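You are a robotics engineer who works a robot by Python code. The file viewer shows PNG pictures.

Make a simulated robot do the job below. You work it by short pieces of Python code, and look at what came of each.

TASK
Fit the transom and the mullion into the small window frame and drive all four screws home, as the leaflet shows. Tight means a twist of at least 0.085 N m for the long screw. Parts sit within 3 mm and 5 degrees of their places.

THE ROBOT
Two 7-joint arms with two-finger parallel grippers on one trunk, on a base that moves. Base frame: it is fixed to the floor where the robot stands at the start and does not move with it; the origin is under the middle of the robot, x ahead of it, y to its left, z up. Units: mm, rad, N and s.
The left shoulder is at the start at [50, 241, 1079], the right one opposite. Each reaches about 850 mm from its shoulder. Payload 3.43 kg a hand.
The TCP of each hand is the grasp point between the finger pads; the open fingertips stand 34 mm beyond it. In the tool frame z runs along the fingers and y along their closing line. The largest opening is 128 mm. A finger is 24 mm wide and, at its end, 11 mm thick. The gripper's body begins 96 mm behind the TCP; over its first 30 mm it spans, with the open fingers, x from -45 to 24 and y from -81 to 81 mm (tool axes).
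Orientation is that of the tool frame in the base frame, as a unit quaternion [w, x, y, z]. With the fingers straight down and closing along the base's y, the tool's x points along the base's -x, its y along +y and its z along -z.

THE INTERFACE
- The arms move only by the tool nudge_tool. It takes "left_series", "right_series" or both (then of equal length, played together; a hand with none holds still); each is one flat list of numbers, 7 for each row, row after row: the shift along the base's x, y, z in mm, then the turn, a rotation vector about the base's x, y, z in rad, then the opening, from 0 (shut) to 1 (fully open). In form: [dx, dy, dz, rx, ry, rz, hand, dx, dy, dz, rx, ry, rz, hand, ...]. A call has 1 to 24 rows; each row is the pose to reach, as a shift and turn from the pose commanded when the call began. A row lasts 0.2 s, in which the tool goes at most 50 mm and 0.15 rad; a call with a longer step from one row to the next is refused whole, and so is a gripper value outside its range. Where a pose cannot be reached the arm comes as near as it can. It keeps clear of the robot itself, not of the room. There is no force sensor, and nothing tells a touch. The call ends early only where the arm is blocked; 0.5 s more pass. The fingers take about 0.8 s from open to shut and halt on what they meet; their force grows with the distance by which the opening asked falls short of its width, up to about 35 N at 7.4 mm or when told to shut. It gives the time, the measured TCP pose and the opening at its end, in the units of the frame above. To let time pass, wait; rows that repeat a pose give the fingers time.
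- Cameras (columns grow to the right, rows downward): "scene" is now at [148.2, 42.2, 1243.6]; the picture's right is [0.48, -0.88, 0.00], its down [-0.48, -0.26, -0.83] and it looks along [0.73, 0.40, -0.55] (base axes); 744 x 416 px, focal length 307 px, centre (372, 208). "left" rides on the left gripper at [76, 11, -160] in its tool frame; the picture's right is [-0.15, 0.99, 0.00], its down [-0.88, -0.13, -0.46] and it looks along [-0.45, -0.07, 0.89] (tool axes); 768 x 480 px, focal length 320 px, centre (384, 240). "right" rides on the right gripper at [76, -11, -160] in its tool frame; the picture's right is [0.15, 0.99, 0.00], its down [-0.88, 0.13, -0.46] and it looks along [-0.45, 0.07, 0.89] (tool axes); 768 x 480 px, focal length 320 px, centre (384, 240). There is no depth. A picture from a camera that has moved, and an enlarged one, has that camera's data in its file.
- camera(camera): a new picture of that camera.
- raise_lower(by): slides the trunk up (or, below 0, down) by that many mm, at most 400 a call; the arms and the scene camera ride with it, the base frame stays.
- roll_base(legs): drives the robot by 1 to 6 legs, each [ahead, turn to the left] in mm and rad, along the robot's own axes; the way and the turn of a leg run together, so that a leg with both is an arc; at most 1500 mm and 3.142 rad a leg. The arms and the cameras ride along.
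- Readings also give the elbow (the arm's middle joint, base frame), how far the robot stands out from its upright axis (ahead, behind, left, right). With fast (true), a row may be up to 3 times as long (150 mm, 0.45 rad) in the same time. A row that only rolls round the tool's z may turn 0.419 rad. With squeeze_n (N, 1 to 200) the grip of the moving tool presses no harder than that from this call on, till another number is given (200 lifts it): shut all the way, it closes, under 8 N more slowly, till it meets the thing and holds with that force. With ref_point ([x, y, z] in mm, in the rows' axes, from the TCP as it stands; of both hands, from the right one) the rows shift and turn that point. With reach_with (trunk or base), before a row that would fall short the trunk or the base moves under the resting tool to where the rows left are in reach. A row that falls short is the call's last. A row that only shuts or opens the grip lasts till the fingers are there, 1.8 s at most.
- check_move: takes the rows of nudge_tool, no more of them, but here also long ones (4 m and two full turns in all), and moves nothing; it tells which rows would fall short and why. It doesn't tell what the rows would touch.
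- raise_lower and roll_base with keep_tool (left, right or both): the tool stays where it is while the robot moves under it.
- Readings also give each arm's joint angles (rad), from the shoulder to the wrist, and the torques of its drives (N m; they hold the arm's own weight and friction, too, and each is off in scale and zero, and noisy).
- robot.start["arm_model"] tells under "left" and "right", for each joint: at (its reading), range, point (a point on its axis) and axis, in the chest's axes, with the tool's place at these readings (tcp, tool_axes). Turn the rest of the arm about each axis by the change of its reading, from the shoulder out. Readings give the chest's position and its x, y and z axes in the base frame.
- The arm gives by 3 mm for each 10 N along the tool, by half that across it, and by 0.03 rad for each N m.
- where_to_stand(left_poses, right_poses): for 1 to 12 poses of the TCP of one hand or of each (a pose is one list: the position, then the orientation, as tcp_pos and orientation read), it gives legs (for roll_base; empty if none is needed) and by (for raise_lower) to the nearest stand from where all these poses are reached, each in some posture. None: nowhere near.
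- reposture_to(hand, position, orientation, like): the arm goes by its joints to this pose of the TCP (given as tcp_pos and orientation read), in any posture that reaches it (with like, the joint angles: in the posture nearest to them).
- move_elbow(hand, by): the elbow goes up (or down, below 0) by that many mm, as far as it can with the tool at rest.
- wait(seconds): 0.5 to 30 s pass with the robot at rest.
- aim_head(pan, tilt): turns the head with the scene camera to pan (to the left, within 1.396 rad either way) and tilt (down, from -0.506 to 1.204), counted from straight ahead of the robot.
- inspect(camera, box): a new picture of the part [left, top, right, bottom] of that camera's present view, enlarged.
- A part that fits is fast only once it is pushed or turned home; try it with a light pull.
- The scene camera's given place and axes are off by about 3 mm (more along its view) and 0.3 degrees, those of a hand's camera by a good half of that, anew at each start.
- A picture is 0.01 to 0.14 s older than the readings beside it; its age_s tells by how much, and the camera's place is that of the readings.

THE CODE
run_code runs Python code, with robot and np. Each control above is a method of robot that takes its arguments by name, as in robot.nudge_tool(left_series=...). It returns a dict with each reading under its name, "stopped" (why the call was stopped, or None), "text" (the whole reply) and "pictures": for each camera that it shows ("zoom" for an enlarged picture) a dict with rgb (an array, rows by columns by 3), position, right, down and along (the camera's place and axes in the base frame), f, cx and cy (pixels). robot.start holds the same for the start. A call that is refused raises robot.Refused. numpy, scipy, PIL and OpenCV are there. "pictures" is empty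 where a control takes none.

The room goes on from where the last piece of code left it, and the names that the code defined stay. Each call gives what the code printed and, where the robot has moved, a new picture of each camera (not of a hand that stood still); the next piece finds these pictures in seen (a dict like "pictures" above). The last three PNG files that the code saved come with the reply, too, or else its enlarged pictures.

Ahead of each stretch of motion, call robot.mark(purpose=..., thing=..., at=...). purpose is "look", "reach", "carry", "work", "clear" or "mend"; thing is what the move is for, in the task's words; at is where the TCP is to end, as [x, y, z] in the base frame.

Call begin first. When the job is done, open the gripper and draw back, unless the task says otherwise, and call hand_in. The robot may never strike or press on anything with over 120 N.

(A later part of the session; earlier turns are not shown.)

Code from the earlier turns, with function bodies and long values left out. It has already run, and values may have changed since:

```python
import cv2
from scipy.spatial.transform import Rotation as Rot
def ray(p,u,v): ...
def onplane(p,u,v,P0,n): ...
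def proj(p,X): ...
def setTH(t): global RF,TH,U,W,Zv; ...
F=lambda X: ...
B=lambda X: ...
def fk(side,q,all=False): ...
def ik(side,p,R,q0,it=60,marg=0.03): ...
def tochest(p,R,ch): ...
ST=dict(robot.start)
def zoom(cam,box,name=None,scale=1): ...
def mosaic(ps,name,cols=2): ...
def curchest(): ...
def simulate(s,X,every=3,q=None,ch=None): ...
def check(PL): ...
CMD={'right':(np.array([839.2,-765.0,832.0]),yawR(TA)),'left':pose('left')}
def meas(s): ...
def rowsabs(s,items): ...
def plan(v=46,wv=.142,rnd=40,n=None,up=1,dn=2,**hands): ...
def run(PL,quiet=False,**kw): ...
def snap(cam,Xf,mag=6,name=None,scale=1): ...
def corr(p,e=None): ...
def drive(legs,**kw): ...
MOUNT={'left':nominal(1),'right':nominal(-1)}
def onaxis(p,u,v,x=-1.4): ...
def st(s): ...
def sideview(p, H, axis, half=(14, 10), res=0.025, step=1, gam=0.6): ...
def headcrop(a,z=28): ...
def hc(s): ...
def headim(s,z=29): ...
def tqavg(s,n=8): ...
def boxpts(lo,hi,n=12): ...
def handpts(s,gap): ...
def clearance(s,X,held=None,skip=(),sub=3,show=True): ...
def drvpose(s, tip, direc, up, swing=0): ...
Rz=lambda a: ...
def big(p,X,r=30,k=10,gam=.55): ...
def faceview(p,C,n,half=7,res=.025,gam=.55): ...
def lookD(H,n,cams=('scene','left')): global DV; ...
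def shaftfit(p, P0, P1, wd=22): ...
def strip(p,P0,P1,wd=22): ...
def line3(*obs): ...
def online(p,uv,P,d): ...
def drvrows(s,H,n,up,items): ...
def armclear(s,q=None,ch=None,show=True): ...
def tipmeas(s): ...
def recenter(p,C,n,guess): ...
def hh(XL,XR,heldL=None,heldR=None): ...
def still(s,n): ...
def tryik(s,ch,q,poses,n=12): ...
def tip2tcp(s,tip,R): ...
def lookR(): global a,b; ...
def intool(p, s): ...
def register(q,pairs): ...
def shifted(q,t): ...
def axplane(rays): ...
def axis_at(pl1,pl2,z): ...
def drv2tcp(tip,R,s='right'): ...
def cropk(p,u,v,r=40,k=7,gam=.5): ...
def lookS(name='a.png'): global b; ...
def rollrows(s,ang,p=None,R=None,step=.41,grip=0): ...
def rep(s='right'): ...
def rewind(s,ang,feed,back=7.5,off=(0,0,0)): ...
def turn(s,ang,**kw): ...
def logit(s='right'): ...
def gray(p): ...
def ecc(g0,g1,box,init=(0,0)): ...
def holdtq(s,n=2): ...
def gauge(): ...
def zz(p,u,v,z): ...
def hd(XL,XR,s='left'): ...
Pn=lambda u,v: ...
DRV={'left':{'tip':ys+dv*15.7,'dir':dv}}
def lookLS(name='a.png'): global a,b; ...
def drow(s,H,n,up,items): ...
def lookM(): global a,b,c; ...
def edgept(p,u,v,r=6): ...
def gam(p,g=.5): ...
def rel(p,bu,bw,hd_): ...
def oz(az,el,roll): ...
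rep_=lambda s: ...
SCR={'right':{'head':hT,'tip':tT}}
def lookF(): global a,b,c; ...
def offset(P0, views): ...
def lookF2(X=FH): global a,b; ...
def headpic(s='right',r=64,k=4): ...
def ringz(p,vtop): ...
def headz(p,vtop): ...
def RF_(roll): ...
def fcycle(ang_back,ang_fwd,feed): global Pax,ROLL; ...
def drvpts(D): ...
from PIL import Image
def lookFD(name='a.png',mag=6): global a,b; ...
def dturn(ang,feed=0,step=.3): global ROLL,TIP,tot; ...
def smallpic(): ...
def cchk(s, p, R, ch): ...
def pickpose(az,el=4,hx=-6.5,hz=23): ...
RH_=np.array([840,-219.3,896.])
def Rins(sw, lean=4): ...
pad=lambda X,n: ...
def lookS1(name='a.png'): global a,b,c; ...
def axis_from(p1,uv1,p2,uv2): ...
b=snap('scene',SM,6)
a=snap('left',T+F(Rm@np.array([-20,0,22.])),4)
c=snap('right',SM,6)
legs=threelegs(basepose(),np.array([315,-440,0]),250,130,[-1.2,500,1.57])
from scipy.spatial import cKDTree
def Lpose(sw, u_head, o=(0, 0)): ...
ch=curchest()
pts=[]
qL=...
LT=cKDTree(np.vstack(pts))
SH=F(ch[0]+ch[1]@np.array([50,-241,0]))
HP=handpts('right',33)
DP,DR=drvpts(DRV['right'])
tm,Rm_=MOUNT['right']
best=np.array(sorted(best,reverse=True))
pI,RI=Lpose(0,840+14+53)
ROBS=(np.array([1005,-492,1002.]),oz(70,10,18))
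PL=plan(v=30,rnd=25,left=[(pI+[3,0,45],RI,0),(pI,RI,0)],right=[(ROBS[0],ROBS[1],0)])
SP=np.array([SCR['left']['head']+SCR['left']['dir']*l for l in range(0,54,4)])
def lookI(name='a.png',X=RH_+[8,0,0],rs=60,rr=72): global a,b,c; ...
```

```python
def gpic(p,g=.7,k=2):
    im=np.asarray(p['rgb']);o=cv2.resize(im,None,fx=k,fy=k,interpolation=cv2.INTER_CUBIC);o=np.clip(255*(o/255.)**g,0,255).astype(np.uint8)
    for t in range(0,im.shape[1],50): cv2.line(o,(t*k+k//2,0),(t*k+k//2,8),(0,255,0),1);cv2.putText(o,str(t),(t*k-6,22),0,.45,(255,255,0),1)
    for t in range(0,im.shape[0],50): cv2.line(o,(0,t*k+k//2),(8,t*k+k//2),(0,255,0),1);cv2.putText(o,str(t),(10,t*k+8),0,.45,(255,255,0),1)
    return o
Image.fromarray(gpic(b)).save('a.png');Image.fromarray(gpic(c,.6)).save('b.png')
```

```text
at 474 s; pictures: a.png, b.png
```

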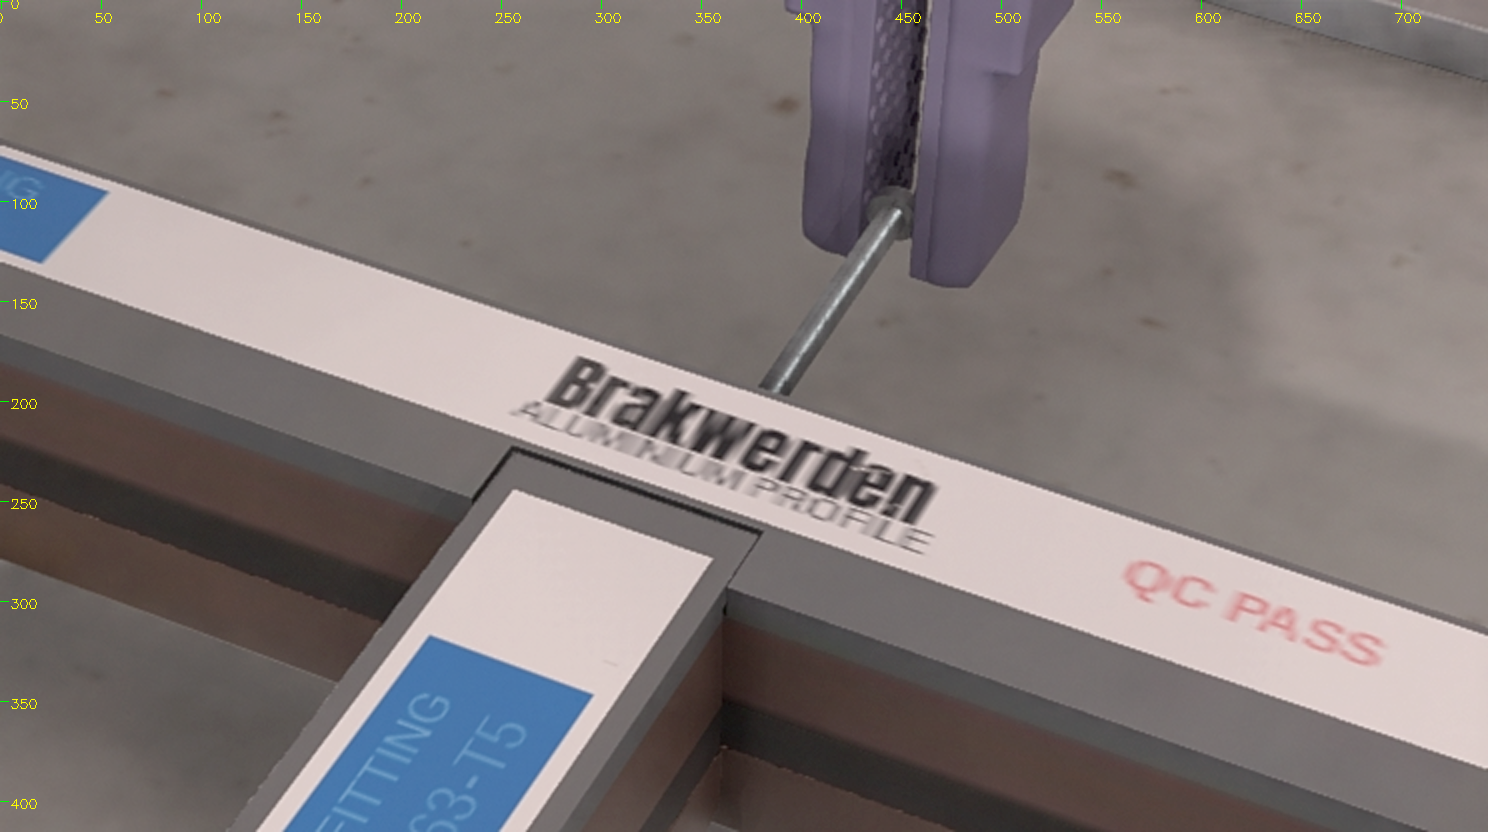

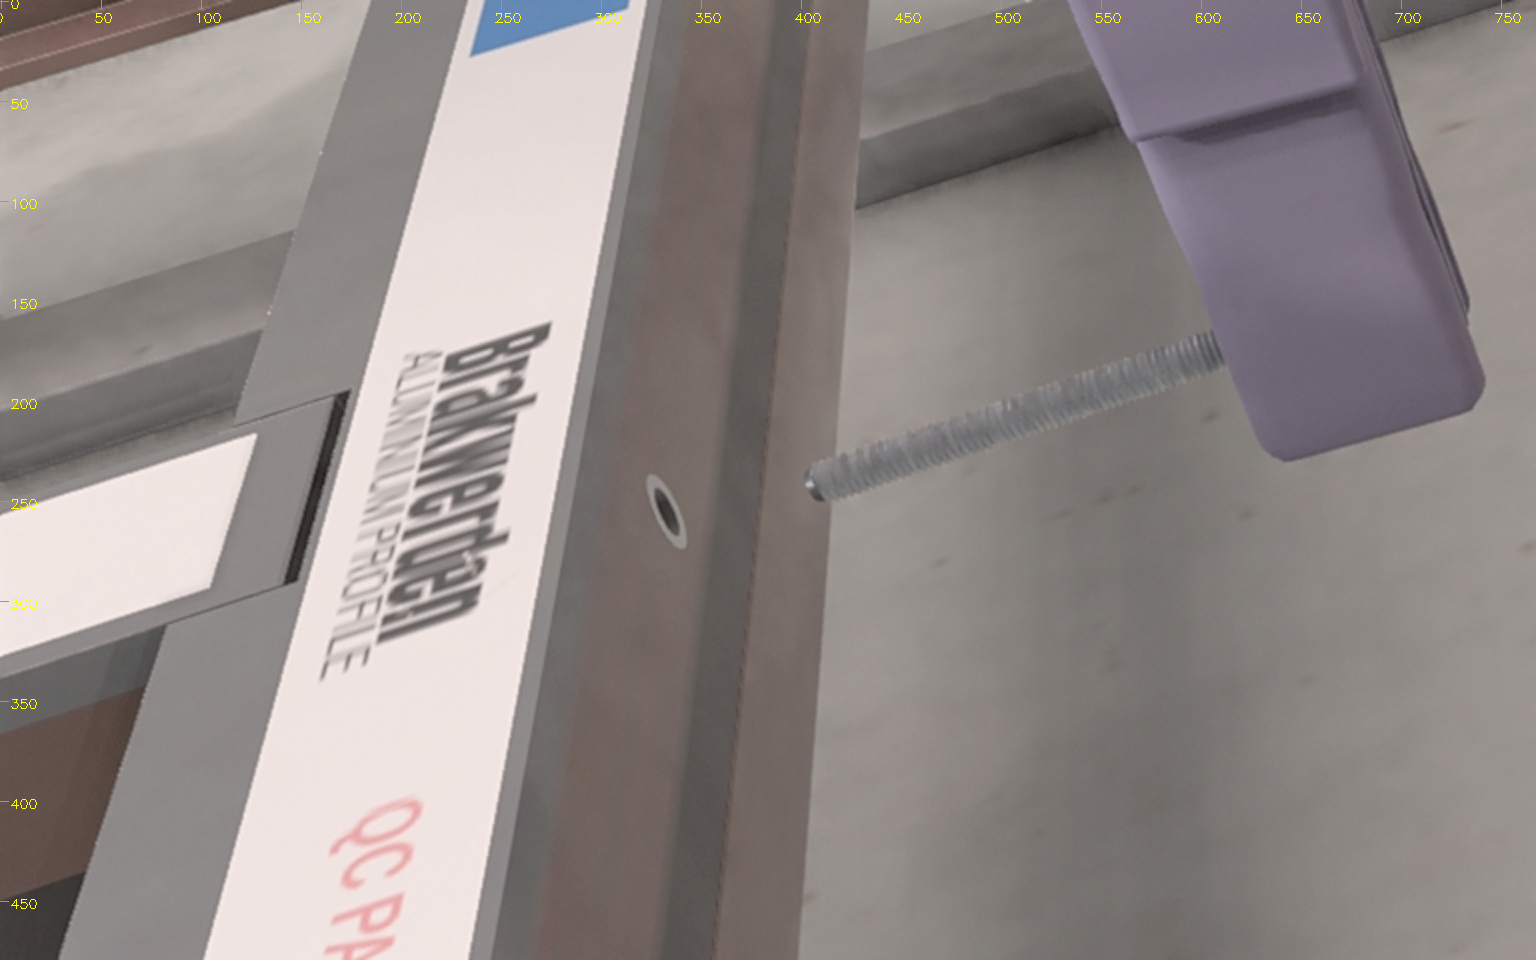

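```python
def inframe(p):
    q=corr(p);o=dict(q);o['position']=F(q['position'])
    for k in('right','down','along'): o[k]=RF.T@q[k]
    return o
qs=inframe(b);qr=inframe(c);EZ=np.array([0,0,1.]);EU=np.array([1.,0,0])
S_=[(255.8,223.3),(381.3,265.3),(256.3,244.3),(356.3,278.8),(20.3,131.3),(53.8,95.3)];R_=[(175.3,194.8),(148.3,290.3),(128.8,216.3),(104.8,294.3),(234.8,28.3),(314.3,3.8)]
PT=np.array([onplane(qs,*uv,[0,0,911.6],EZ) for uv in S_]);print(PT)
print(np.array([onplane(qr,*uv,[0,0,911.6],EZ) for uv in R_]))
qr2=register(qr,list(zip(PT,R_)))
e=[onplane(qr2,*uv,[0,0,911.6],EZ) for uv in((326.5,20),(288.5,230),(247,460))];print('rear top edge',e)
uF=e[1][0];Hh=onplane(qr2,333,255.3,[uF,0,0],EU);wN=(PT[0,1]+PT[1,1])/2;print('hole on face',Hh,'notch centre w',wN,onplane(qr2,333,255.3,[0,wN,0],np.array([0,1.,0])))
def line2(p1,uv1,p2,uv2,us):
    n1,c1=axplane([ray(p1,*uv) for uv in uv1]);n2,c2=axplane([ray(p2,*uv) for uv in uv2])
    return [np.append(u,np.linalg.solve(np.array([n1[1:],n2[1:]]),[c1-n1[0]*u,c2-n2[0]*u])) for u in us]
print(line2(qs,[(386.3,195),(415,153.5),(443.5,111)],qr2,[(410,240.6),(510,207.5),(605,175)],[uF,857,900]))
print('tip',onplane(qr2,402,243,[0,wN,0],np.array([0,1.,0])))
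```

```text
[[ 811.72 -198.41  911.6 ]
 [ 812.05 -239.05  911.6 ]
 [ 803.93 -202.71  911.6 ]
 [ 803.94 -234.98  911.6 ]
 [ 816.33 -113.48  911.6 ]
 [ 835.76 -113.39  911.6 ]]
[[ 809.59 -199.16  911.6 ]
 [ 809.58 -239.59  911.6 ]
 [ 800.3  -202.46  911.6 ]
 [ 800.44 -235.13  911.6 ]
 [ 812.94 -113.18  911.6 ]
 [ 832.67 -113.    911.6 ]]
reg [ 2.42  1.8  -0.73] [-3.8  0.  -2.7  0.4  2.5  0.1  2.2 -0.4  1.5 -0.2  0.6  0.2]
rear top edge [array([ 839.6 , -126.36,  911.6 ]), array([ 839.66, -232.96,  911.6 ]), array([ 839.73, -314.41,  911.6 ])]
hole on face [ 839.66 -217.58  895.09] notch centre w -218.73121834520683 [ 840.02 -218.73  895.67]
plane res mrad [ 0.07 -0.13  0.07]
plane res mrad [ 0.08 -0.16  0.08]
[array([ 839.66, -219.79,  893.59]), array([ 857.  , -219.61,  893.58]), array([ 900.  , -219.17,  893.57])]
tip [ 853.72 -218.73  893.23]
at 474 s; pictures: none, as the robot has not moved
```

```python
HOLE=np.array([839.8,-218.6,895.6]);REG=qr2['position']-qr['position']
p,R=CMD['left'];p2=p+[-10.5,1.1,2.0]
r=run({'left':rowsabs('left',[(p+[-5,1.1,2],R,0),(p2,R,0)])},quiet=True);print(meas('left')[0]-CMD['left'][0]);lookI(rr=45,rs=90,X=RH_+[8,0,0])
b2=b;Image.fromarray(cropk(b,430,140,60,6,.7)).save('b.png')
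```

```text
[-0.13 -0.18 -0.2 ]
at 475 s; pictures: scene, left, a.png, b.png
```

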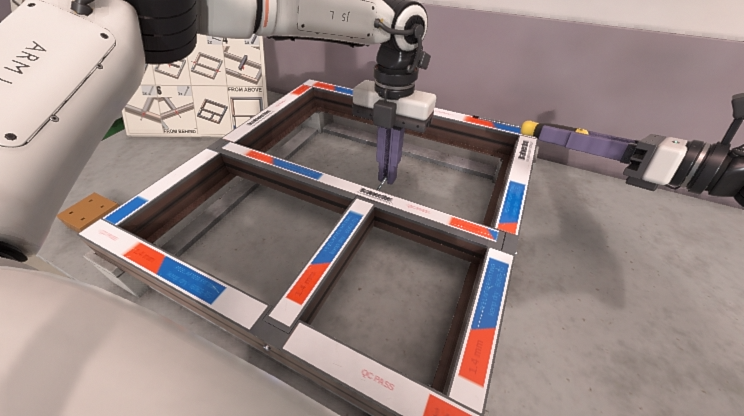

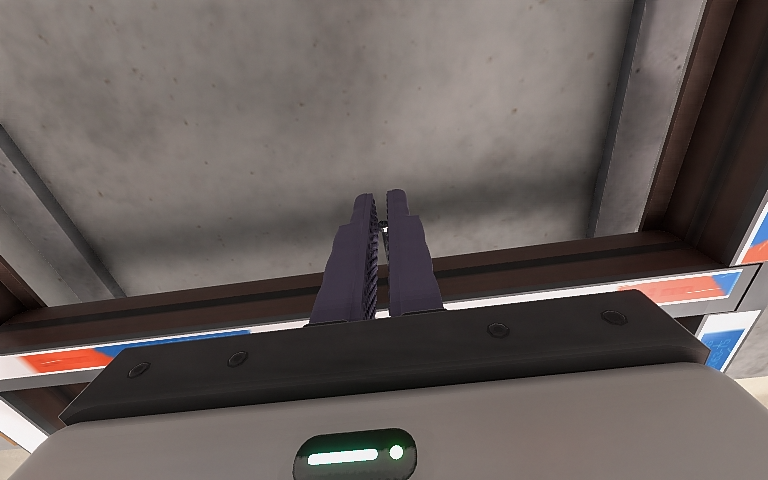

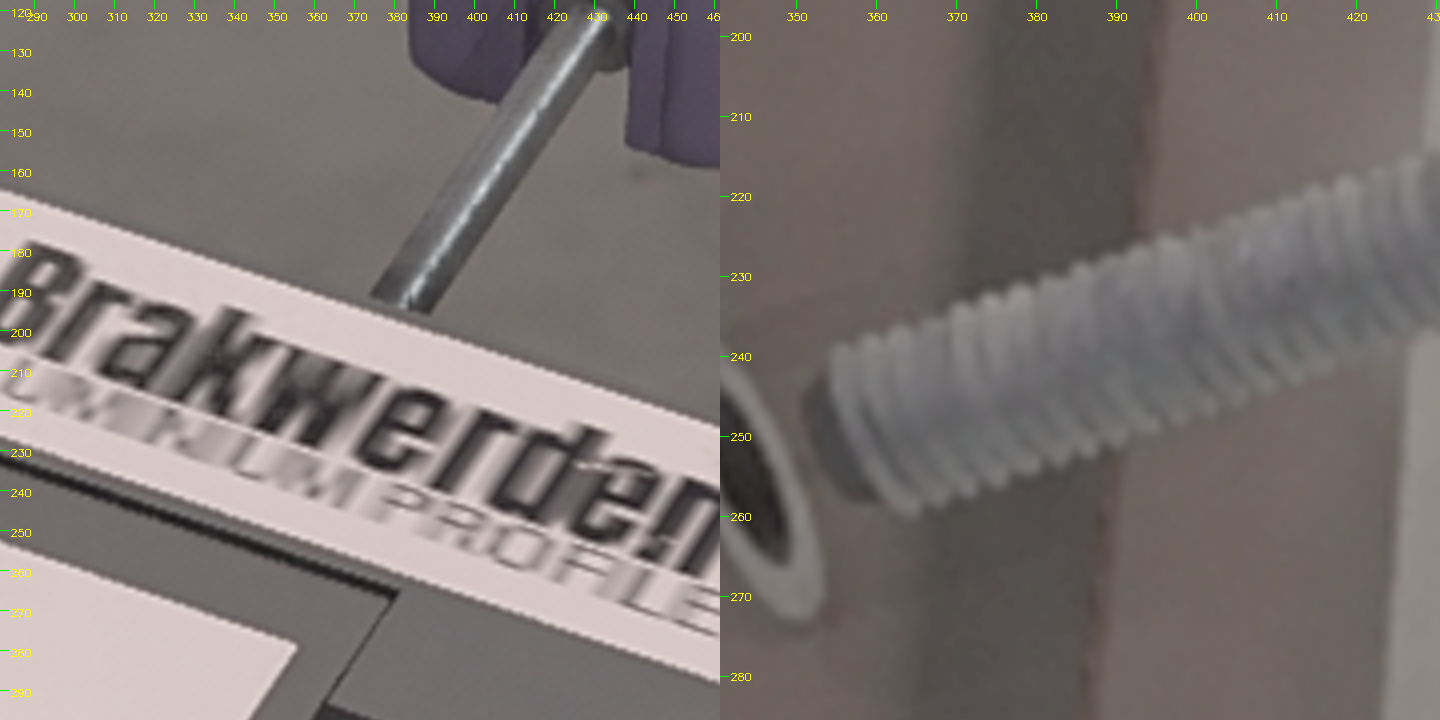

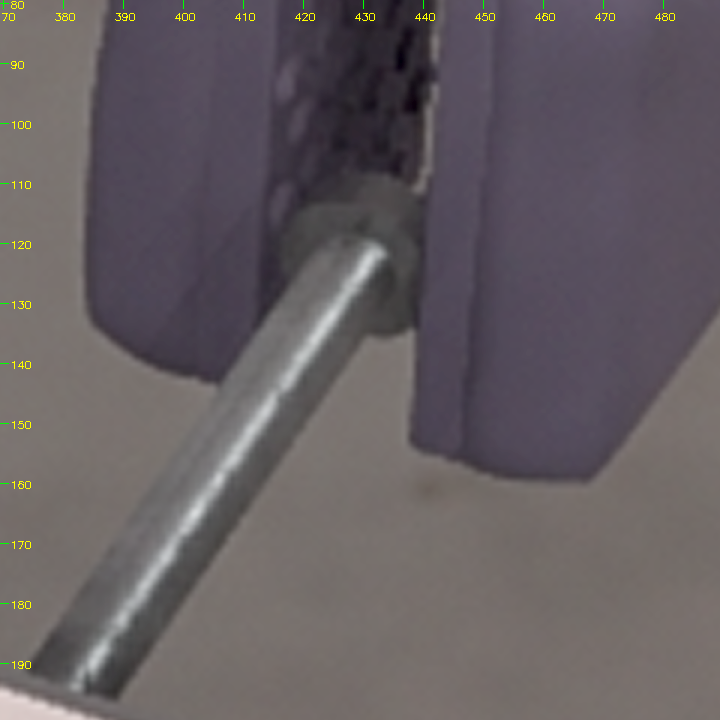

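```python
qs=inframe(b);qr2=shifted(inframe(c),REG);print(proj(qr2,HOLE))
Image.fromarray(cropk(c,350,250,36,10,.6)).save('a.png')
print(line2(qs,[(381.8,193.7),(404.5,159.5),(427.3,124.8)],qr2,[(361,249.2),(393,237.8),(425,226.7)],[839.8,885]),HOLE)
```

```text
[335.82 259.34]
plane res mrad [ 0.02 -0.03  0.02]
plane res mrad [ 0.02 -0.04  0.02]
[array([ 839.8 , -219.66,  896.43]), array([ 885.  , -218.84,  896.97])] [ 839.8 -218.6  895.6]
at 475 s; pictures: a.png
```

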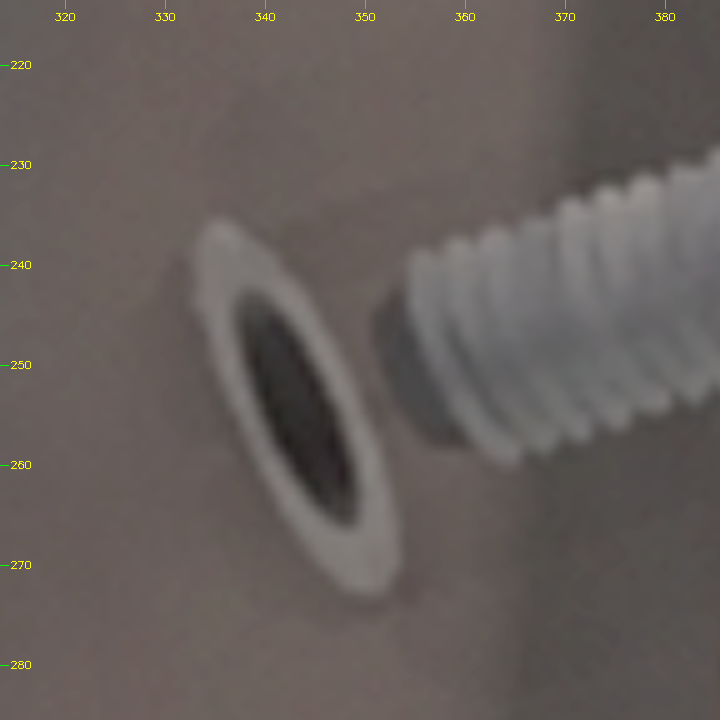

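```python
def reg1(q,X,uv):
    o,d=ray(q,*uv);X=np.array(X,float);t=(X-o)-d*((X-o)@d)/(d@d);return shifted(q,t)
qs=reg1(inframe(b),PT[3],(356.1,278.8));qr2=reg1(inframe(c),HOLE,(343.2,254.3))
print(line2(qs,[(381.8,193.7),(404.5,159.5),(427.3,124.8)],qr2,[(361,249.2),(393,237.8),(425,226.7)],[839.8,885]),HOLE)
```

```text
plane res mrad [ 0.02 -0.03  0.02]
plane res mrad [ 0.02 -0.04  0.02]
[array([ 839.8 , -219.46,  895.78]), array([ 885.  , -218.64,  896.32])] [ 839.8 -218.6  895.6]
at 475 s; pictures: none, as the robot has not moved
```

```python
p,R=CMD['left'];tip=p+F(R@SCR['left']['tip']);R2=Rot.from_rotvec([0,0,-.012]).as_matrix()@R;tip2=tip+[0,.7,-.2]
it=[(tip2tcp('left',tip2+[du,0,0],R2),R2,0) for du in(-.5,-4,-8,-13)]
robot.mark(purpose='carry',thing='rear screw',at=B(p+[-48,0,0]).tolist())
r=run({'left':rowsabs('left',it)},quiet=True);print(meas('left')[0]-CMD['left'][0],ST['left_joint torques']);lookI(rr=120,rs=90,X=RH_+[14,0,0])
```

```text
[ 0.54 -1.06 -0.2 ] [15.57, -0.37, 4.59, -2.85, 0.17, 0.12, -0.06]
at 476 s; pictures: scene, left, a.png
```

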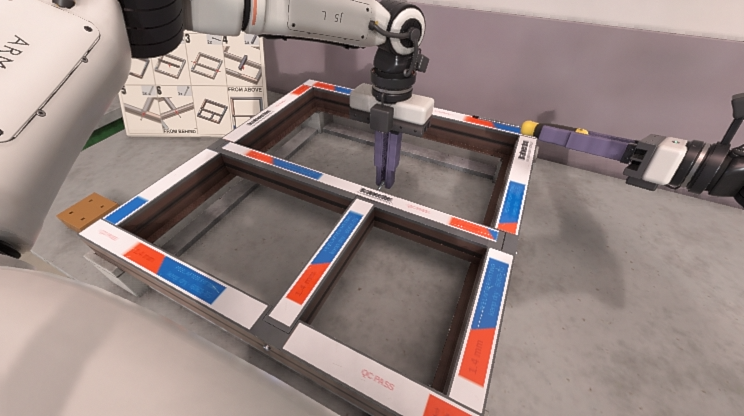

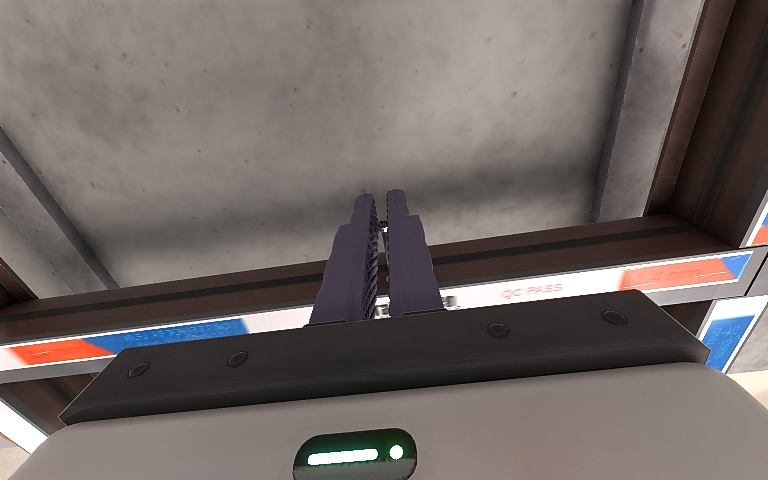

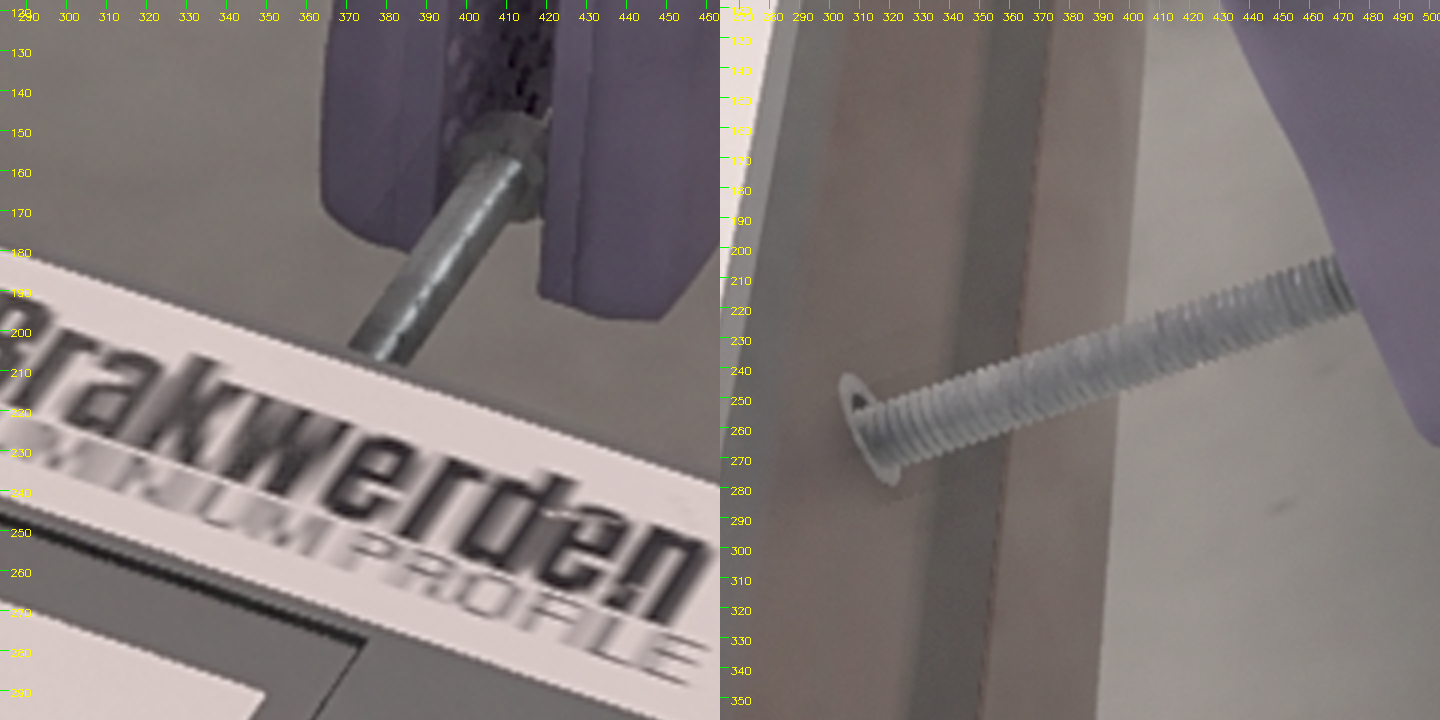

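```python
qs=reg1(inframe(b),PT[3],(349.4,290.9));qr2=reg1(inframe(c),HOLE,(313.5,260.5))
print(line2(qs,[(377.7,206.5),(391.5,185),(405.8,163.2)],qr2,[(320,263.4),(395,237.5),(470,212)],[839.8,878]),HOLE)
print('finger edge',onplane(qr2,472,211.5,[0,HOLE[1]-8,0],np.array([0,1.,0])),meas('left')[0],CMD['left'][0])
```

```text
plane res mrad [ 0.02 -0.05  0.02]
plane res mrad [ 0.03 -0.06  0.03]
[array([ 839.8 , -220.14,  895.22]), array([ 878.  , -218.97,  895.06])] [ 839.8 -218.6  895.6]
finger edge [ 875.63 -226.6   898.81] [ 890.49 -219.27  918.2 ] [ 889.95 -218.22  918.4 ]
at 476 s; pictures: none, as the robot has not moved
```

```python
p,R=CMD['left'];o=np.array([0,.6,.6])
r=run({'left':rowsabs('left',[(p+o+[du,0,0],R,0) for du in(-5,-13,-21,-27,-30)])},quiet=True);print(meas('left')[0],meas('left')[0]-CMD['left'][0],ST['left_joint torques']);lookI(rr=60,rs=60,X=RH_+[8,0,0])
def lpic(r=90,k=4):
    global a
    a=zoom('left',[320,190,448,270]);return cropk(a,384,225,r,k,.5)
Image.fromarray(lpic(120,3)).save('b.png')
```

```text
[ 860.7  -218.22  918.3 ] [ 0.75 -0.6  -0.7 ] [15.01, -0.91, 5.03, -2.0, 0.17, 0.11, 0.02]
at 478 s; pictures: scene, left, a.png, b.png
```

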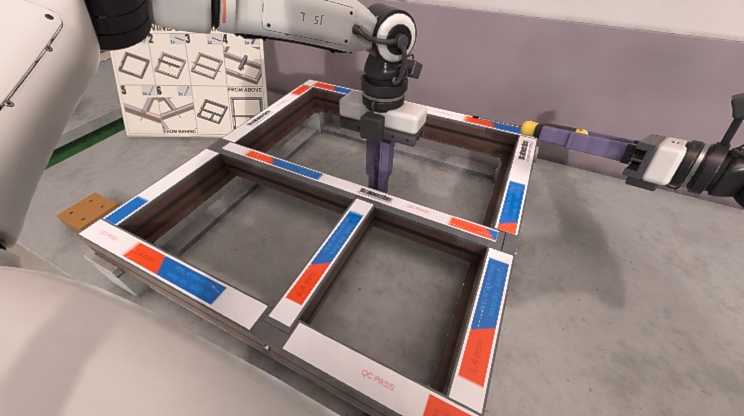

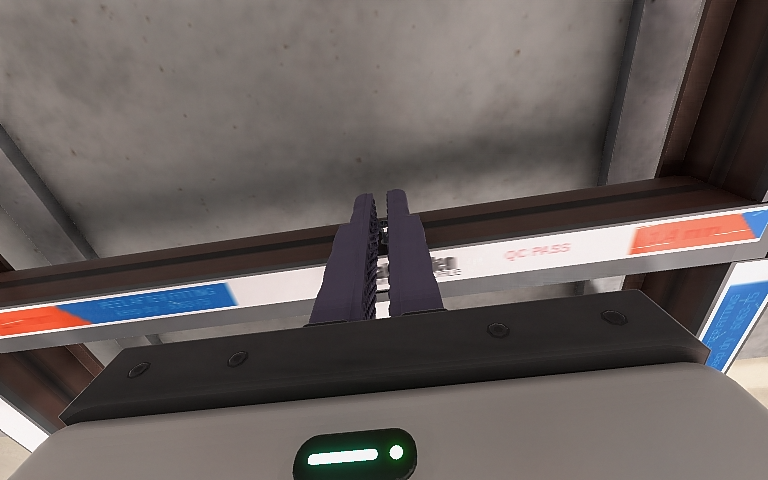

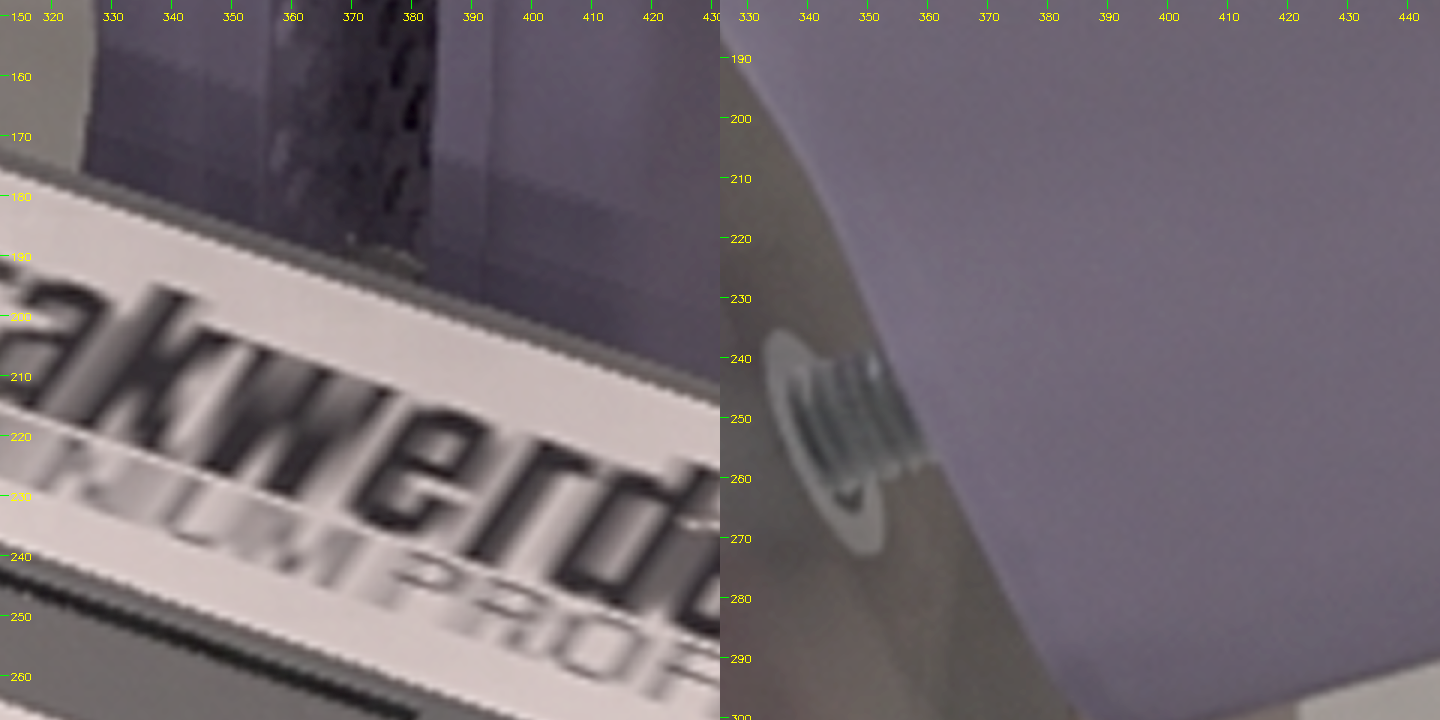

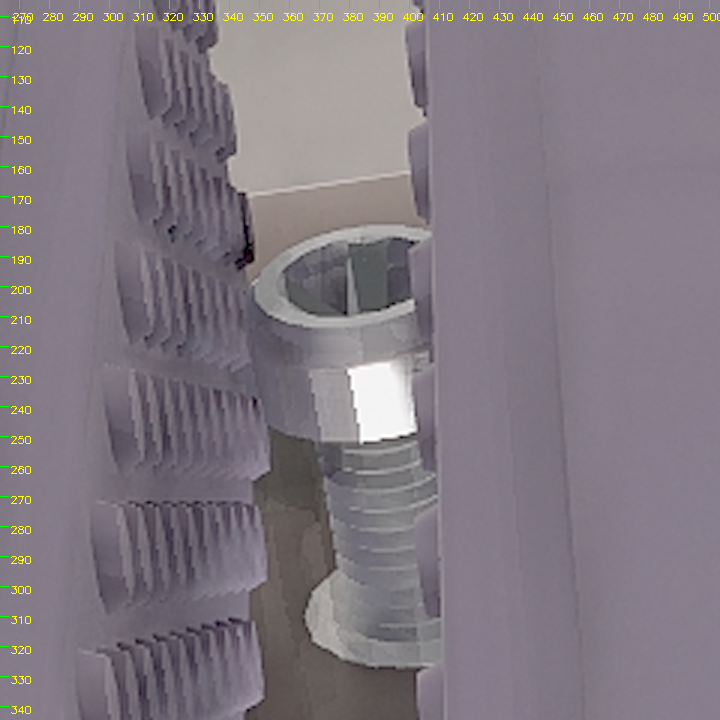

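```python
SCR['left']['head']=np.array([-5.3,0,21.8])
p,R=CMD['left'];HC=p+F(R@SCR['left']['head'])+[0,0,-.5];print(HC);SW=0.
def Lp(sw,H=None,head=None,lean=4):
    R=Rins(sw,lean);return (HC if H is None else H)-F(R@(SCR['left']['head'] if head is None else head)),R
def swings(a0,a1,step=.148):
    n=int(np.ceil(abs(a1-a0)/step-1e-9));return [a0+(a1-a0)*k/n for k in range(1,n+1)]
X=rowsabs('left',[Lp(s_)+(0,) for s_ in swings(0,-np.pi/4)])
clearance('left',X);hh(X,still('right',len(X)));hd(X,still('right',len(X)),'right');check({'left':X})
robot.mark(purpose='work',thing='rear screw',at=B(X[-1,:3]).tolist())
r=run({'left':X},quiet=True);SW=-np.pi/4
def lrep(): print('t',ST['t'],'m-c',(meas('left')[0]-CMD['left'][0]).round(1),'head',(meas('left')[0]+F(meas('left')[1]@SCR['left']['head'])).round(1),'q',ST['left_joint angles'],'tq',ST['left_joint torques'],'gap',ST['left_finger_gap'])
def rpic(r=45,k=8):
    global c
    c=snap('right',RH_+[8,0,0],6);return cropk(c,355,250,r,k,.5)
lrep();Image.fromarray(np.hstack([lpic(120,3),rpic()])).save('a.png')
```

```text
[ 853.14 -217.53  897.12]
left clearance {('hand', 'transom'): (5.7, 0)}
hand-hand (85.0, 5)
driver-other hand (64.4, 5)
every row is in reach
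t 479.1 m-c [ 0.9 -1.  -0. ] head [ 854.  -218.6  897.1] q [1.836, -0.033, -2.332, 1.077, -1.347, 1.742, 0.934] tq [16.16, 3.6, 1.41, -3.2, -1.01, 1.25, -0.03] gap 8.0
at 479 s; pictures: scene, left, a.png
```

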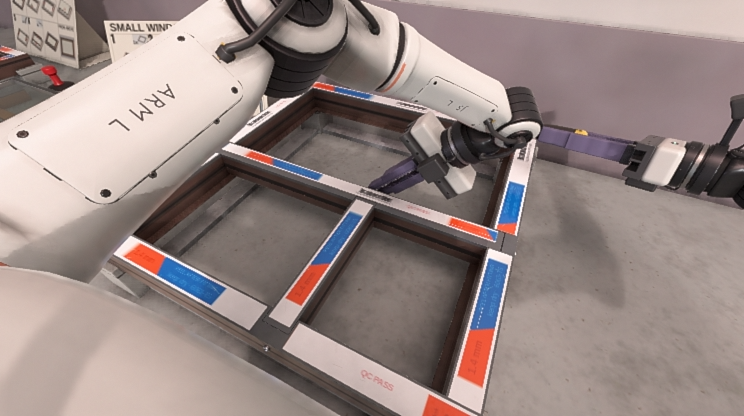

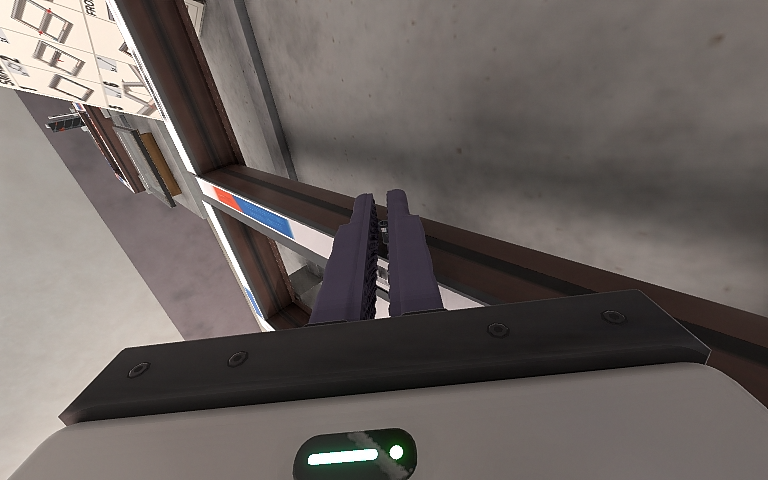

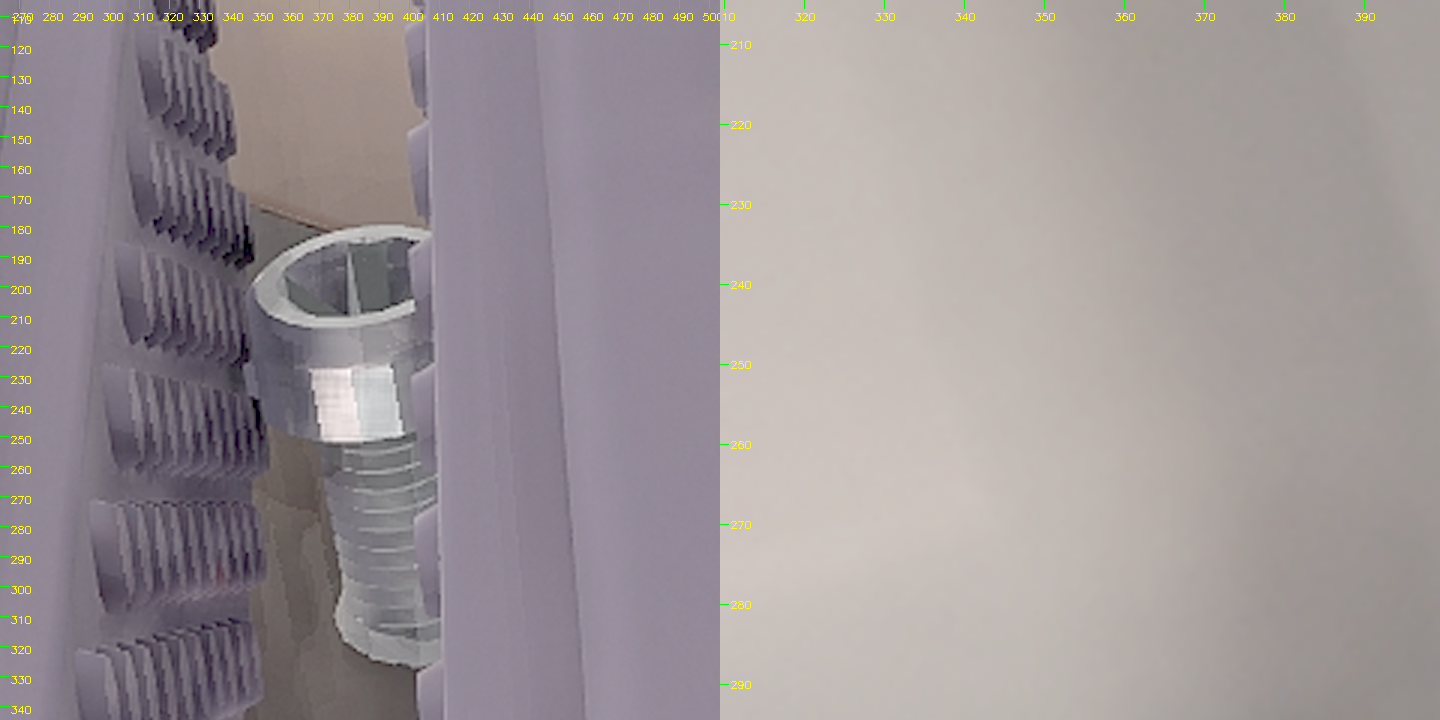

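```python
HC=HC+[-6.3,-.5,-.7]
r=run({'left':rowsabs('left',[Lp(SW,HC+[3.5,0,0])+(0,),Lp(SW)+(0,)])},quiet=True);lrep();Image.fromarray(lpic(90,8)).save('a.png')
```

```text
t 479.8 m-c [ 3.3 -1.4 -0.3] head [ 850.3 -219.4  895.9] q [1.85, -0.023, -2.327, 1.117, -1.349, 1.731, 0.956] tq [14.33, 3.88, 1.35, -1.27, 0.57, 2.66, 0.04] gap 8.0
at 480 s; pictures: scene, a.png
```

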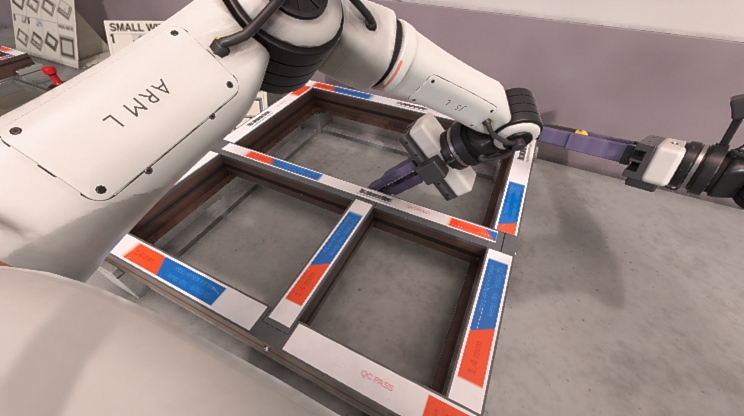

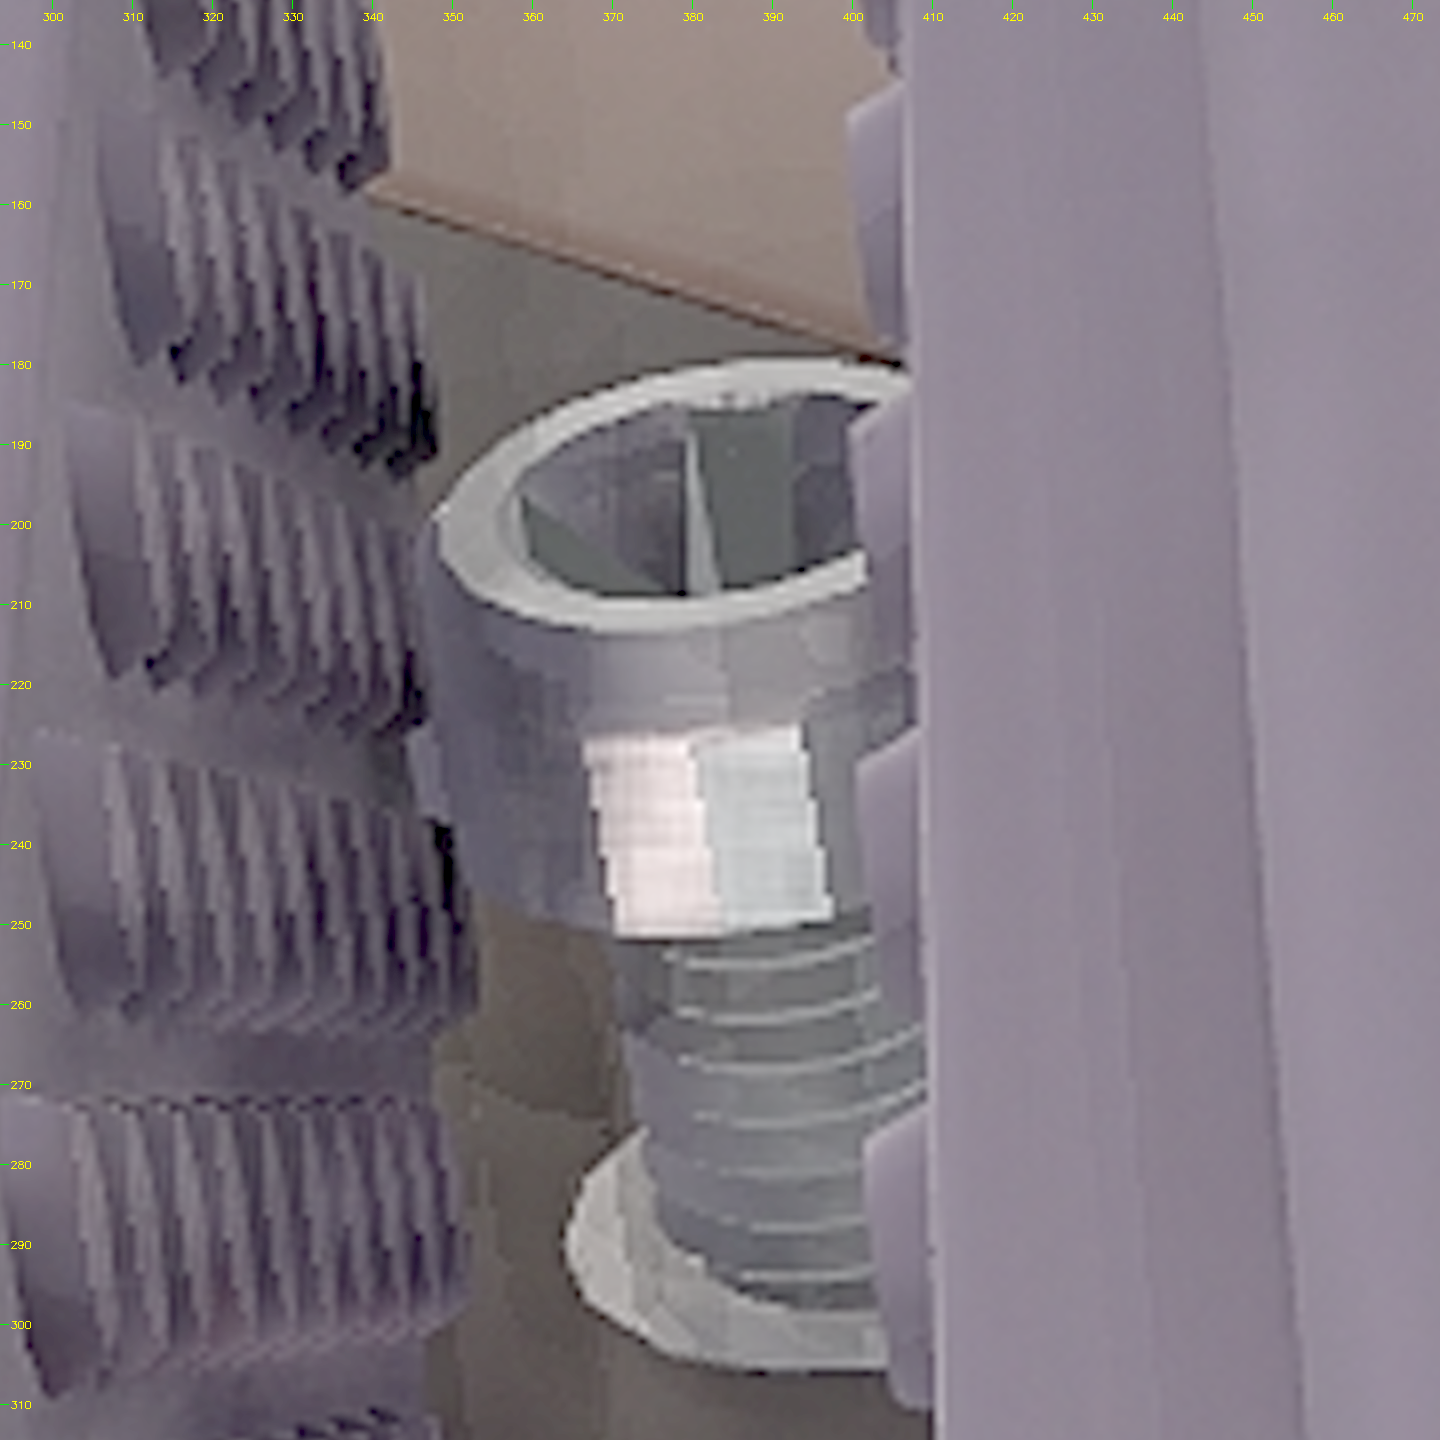

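```python
X=rowsabs('left',[Lp(s_)+(0,) for s_ in swings(SW,np.pi/4)]);clearance('left',X);check({'left':X})
r=run({'left':X},quiet=True);SW=np.pi/4;TOT=np.pi/2
lrep();Image.fromarray(np.hstack([lpic(90,4),rpic()])).save('a.png')
```

```text
left clearance {('hand', 'transom'): (-0.5, 0)}
every row is in reach
t 482.5 m-c [ 3.1  2.1 -0. ] head [ 850.1 -215.8  896.2] q [1.567, 0.895, -1.768, 1.248, -0.714, 1.26, 0.108] tq [11.81, 0.53, 4.22, 2.05, 0.98, 1.6, 0.02] gap 8.0
at 482 s; pictures: scene, left, a.png
```

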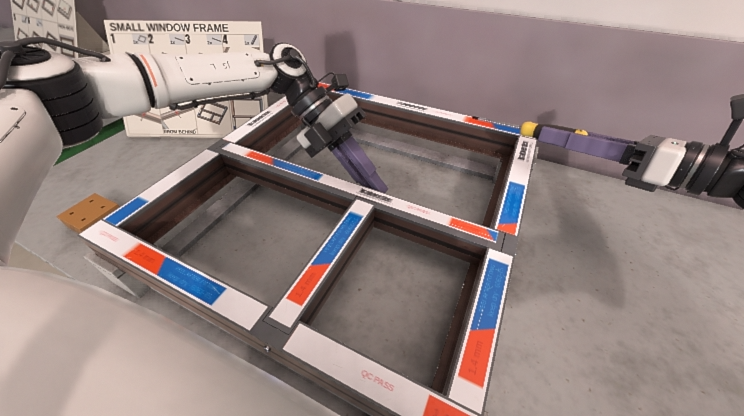

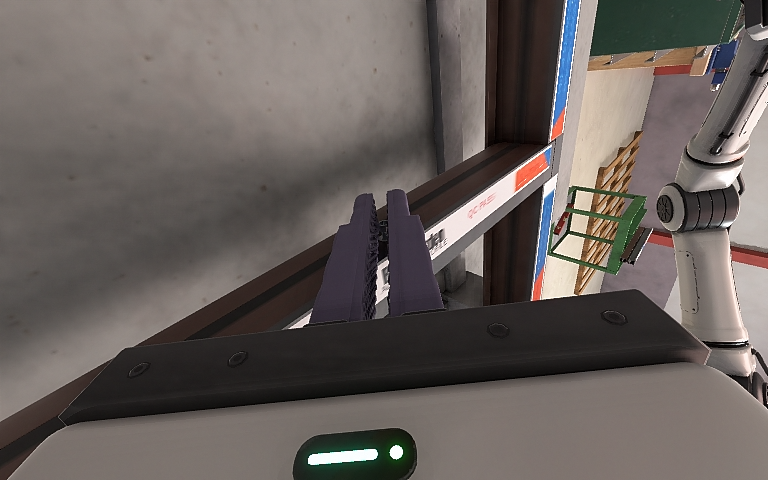

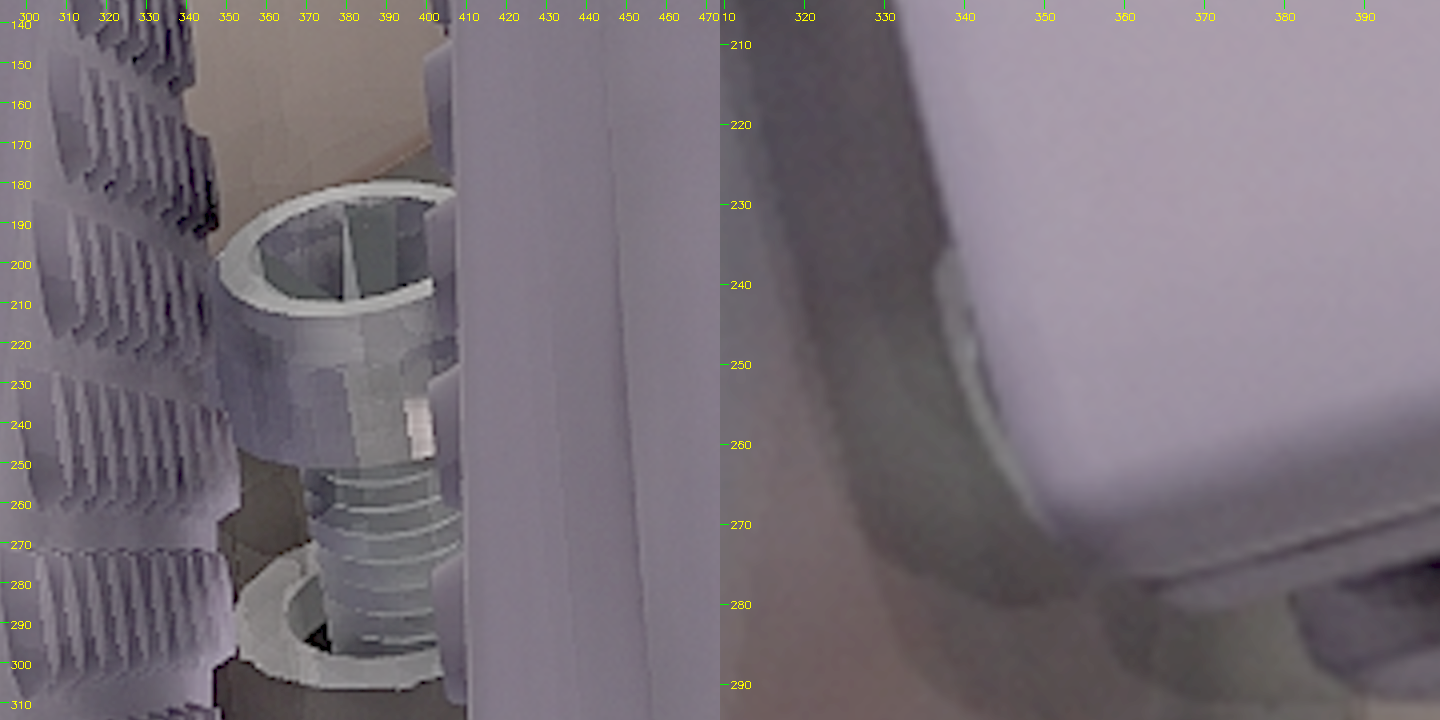

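```python
HC[2]-=.4
H0=HC.copy();H0[0]=850.2;H1=H0+[2.3,0,0]
it=[Lp(SW,H0)+(0,),Lp(SW,H0)+(15,)]+[Lp(s_,H1)+(15,) for s_ in swings(SW,-np.pi/4)]
r=run({'left':rowsabs('left',it)},quiet=True);SW=-np.pi/4;HC=H1
lrep();Image.fromarray(lpic(90,8)).save('a.png')
```

```text
t 486.0 m-c [ 1.3 -0.3  1.1] head [ 853.9 -218.2  897.1] q [1.841, -0.038, -2.34, 1.075, -1.342, 1.744, 0.93] tq [15.01, 1.15, 2.85, -2.94, -0.29, 0.66, -0.06] gap 14.7
at 486 s; pictures: scene, left, a.png
```

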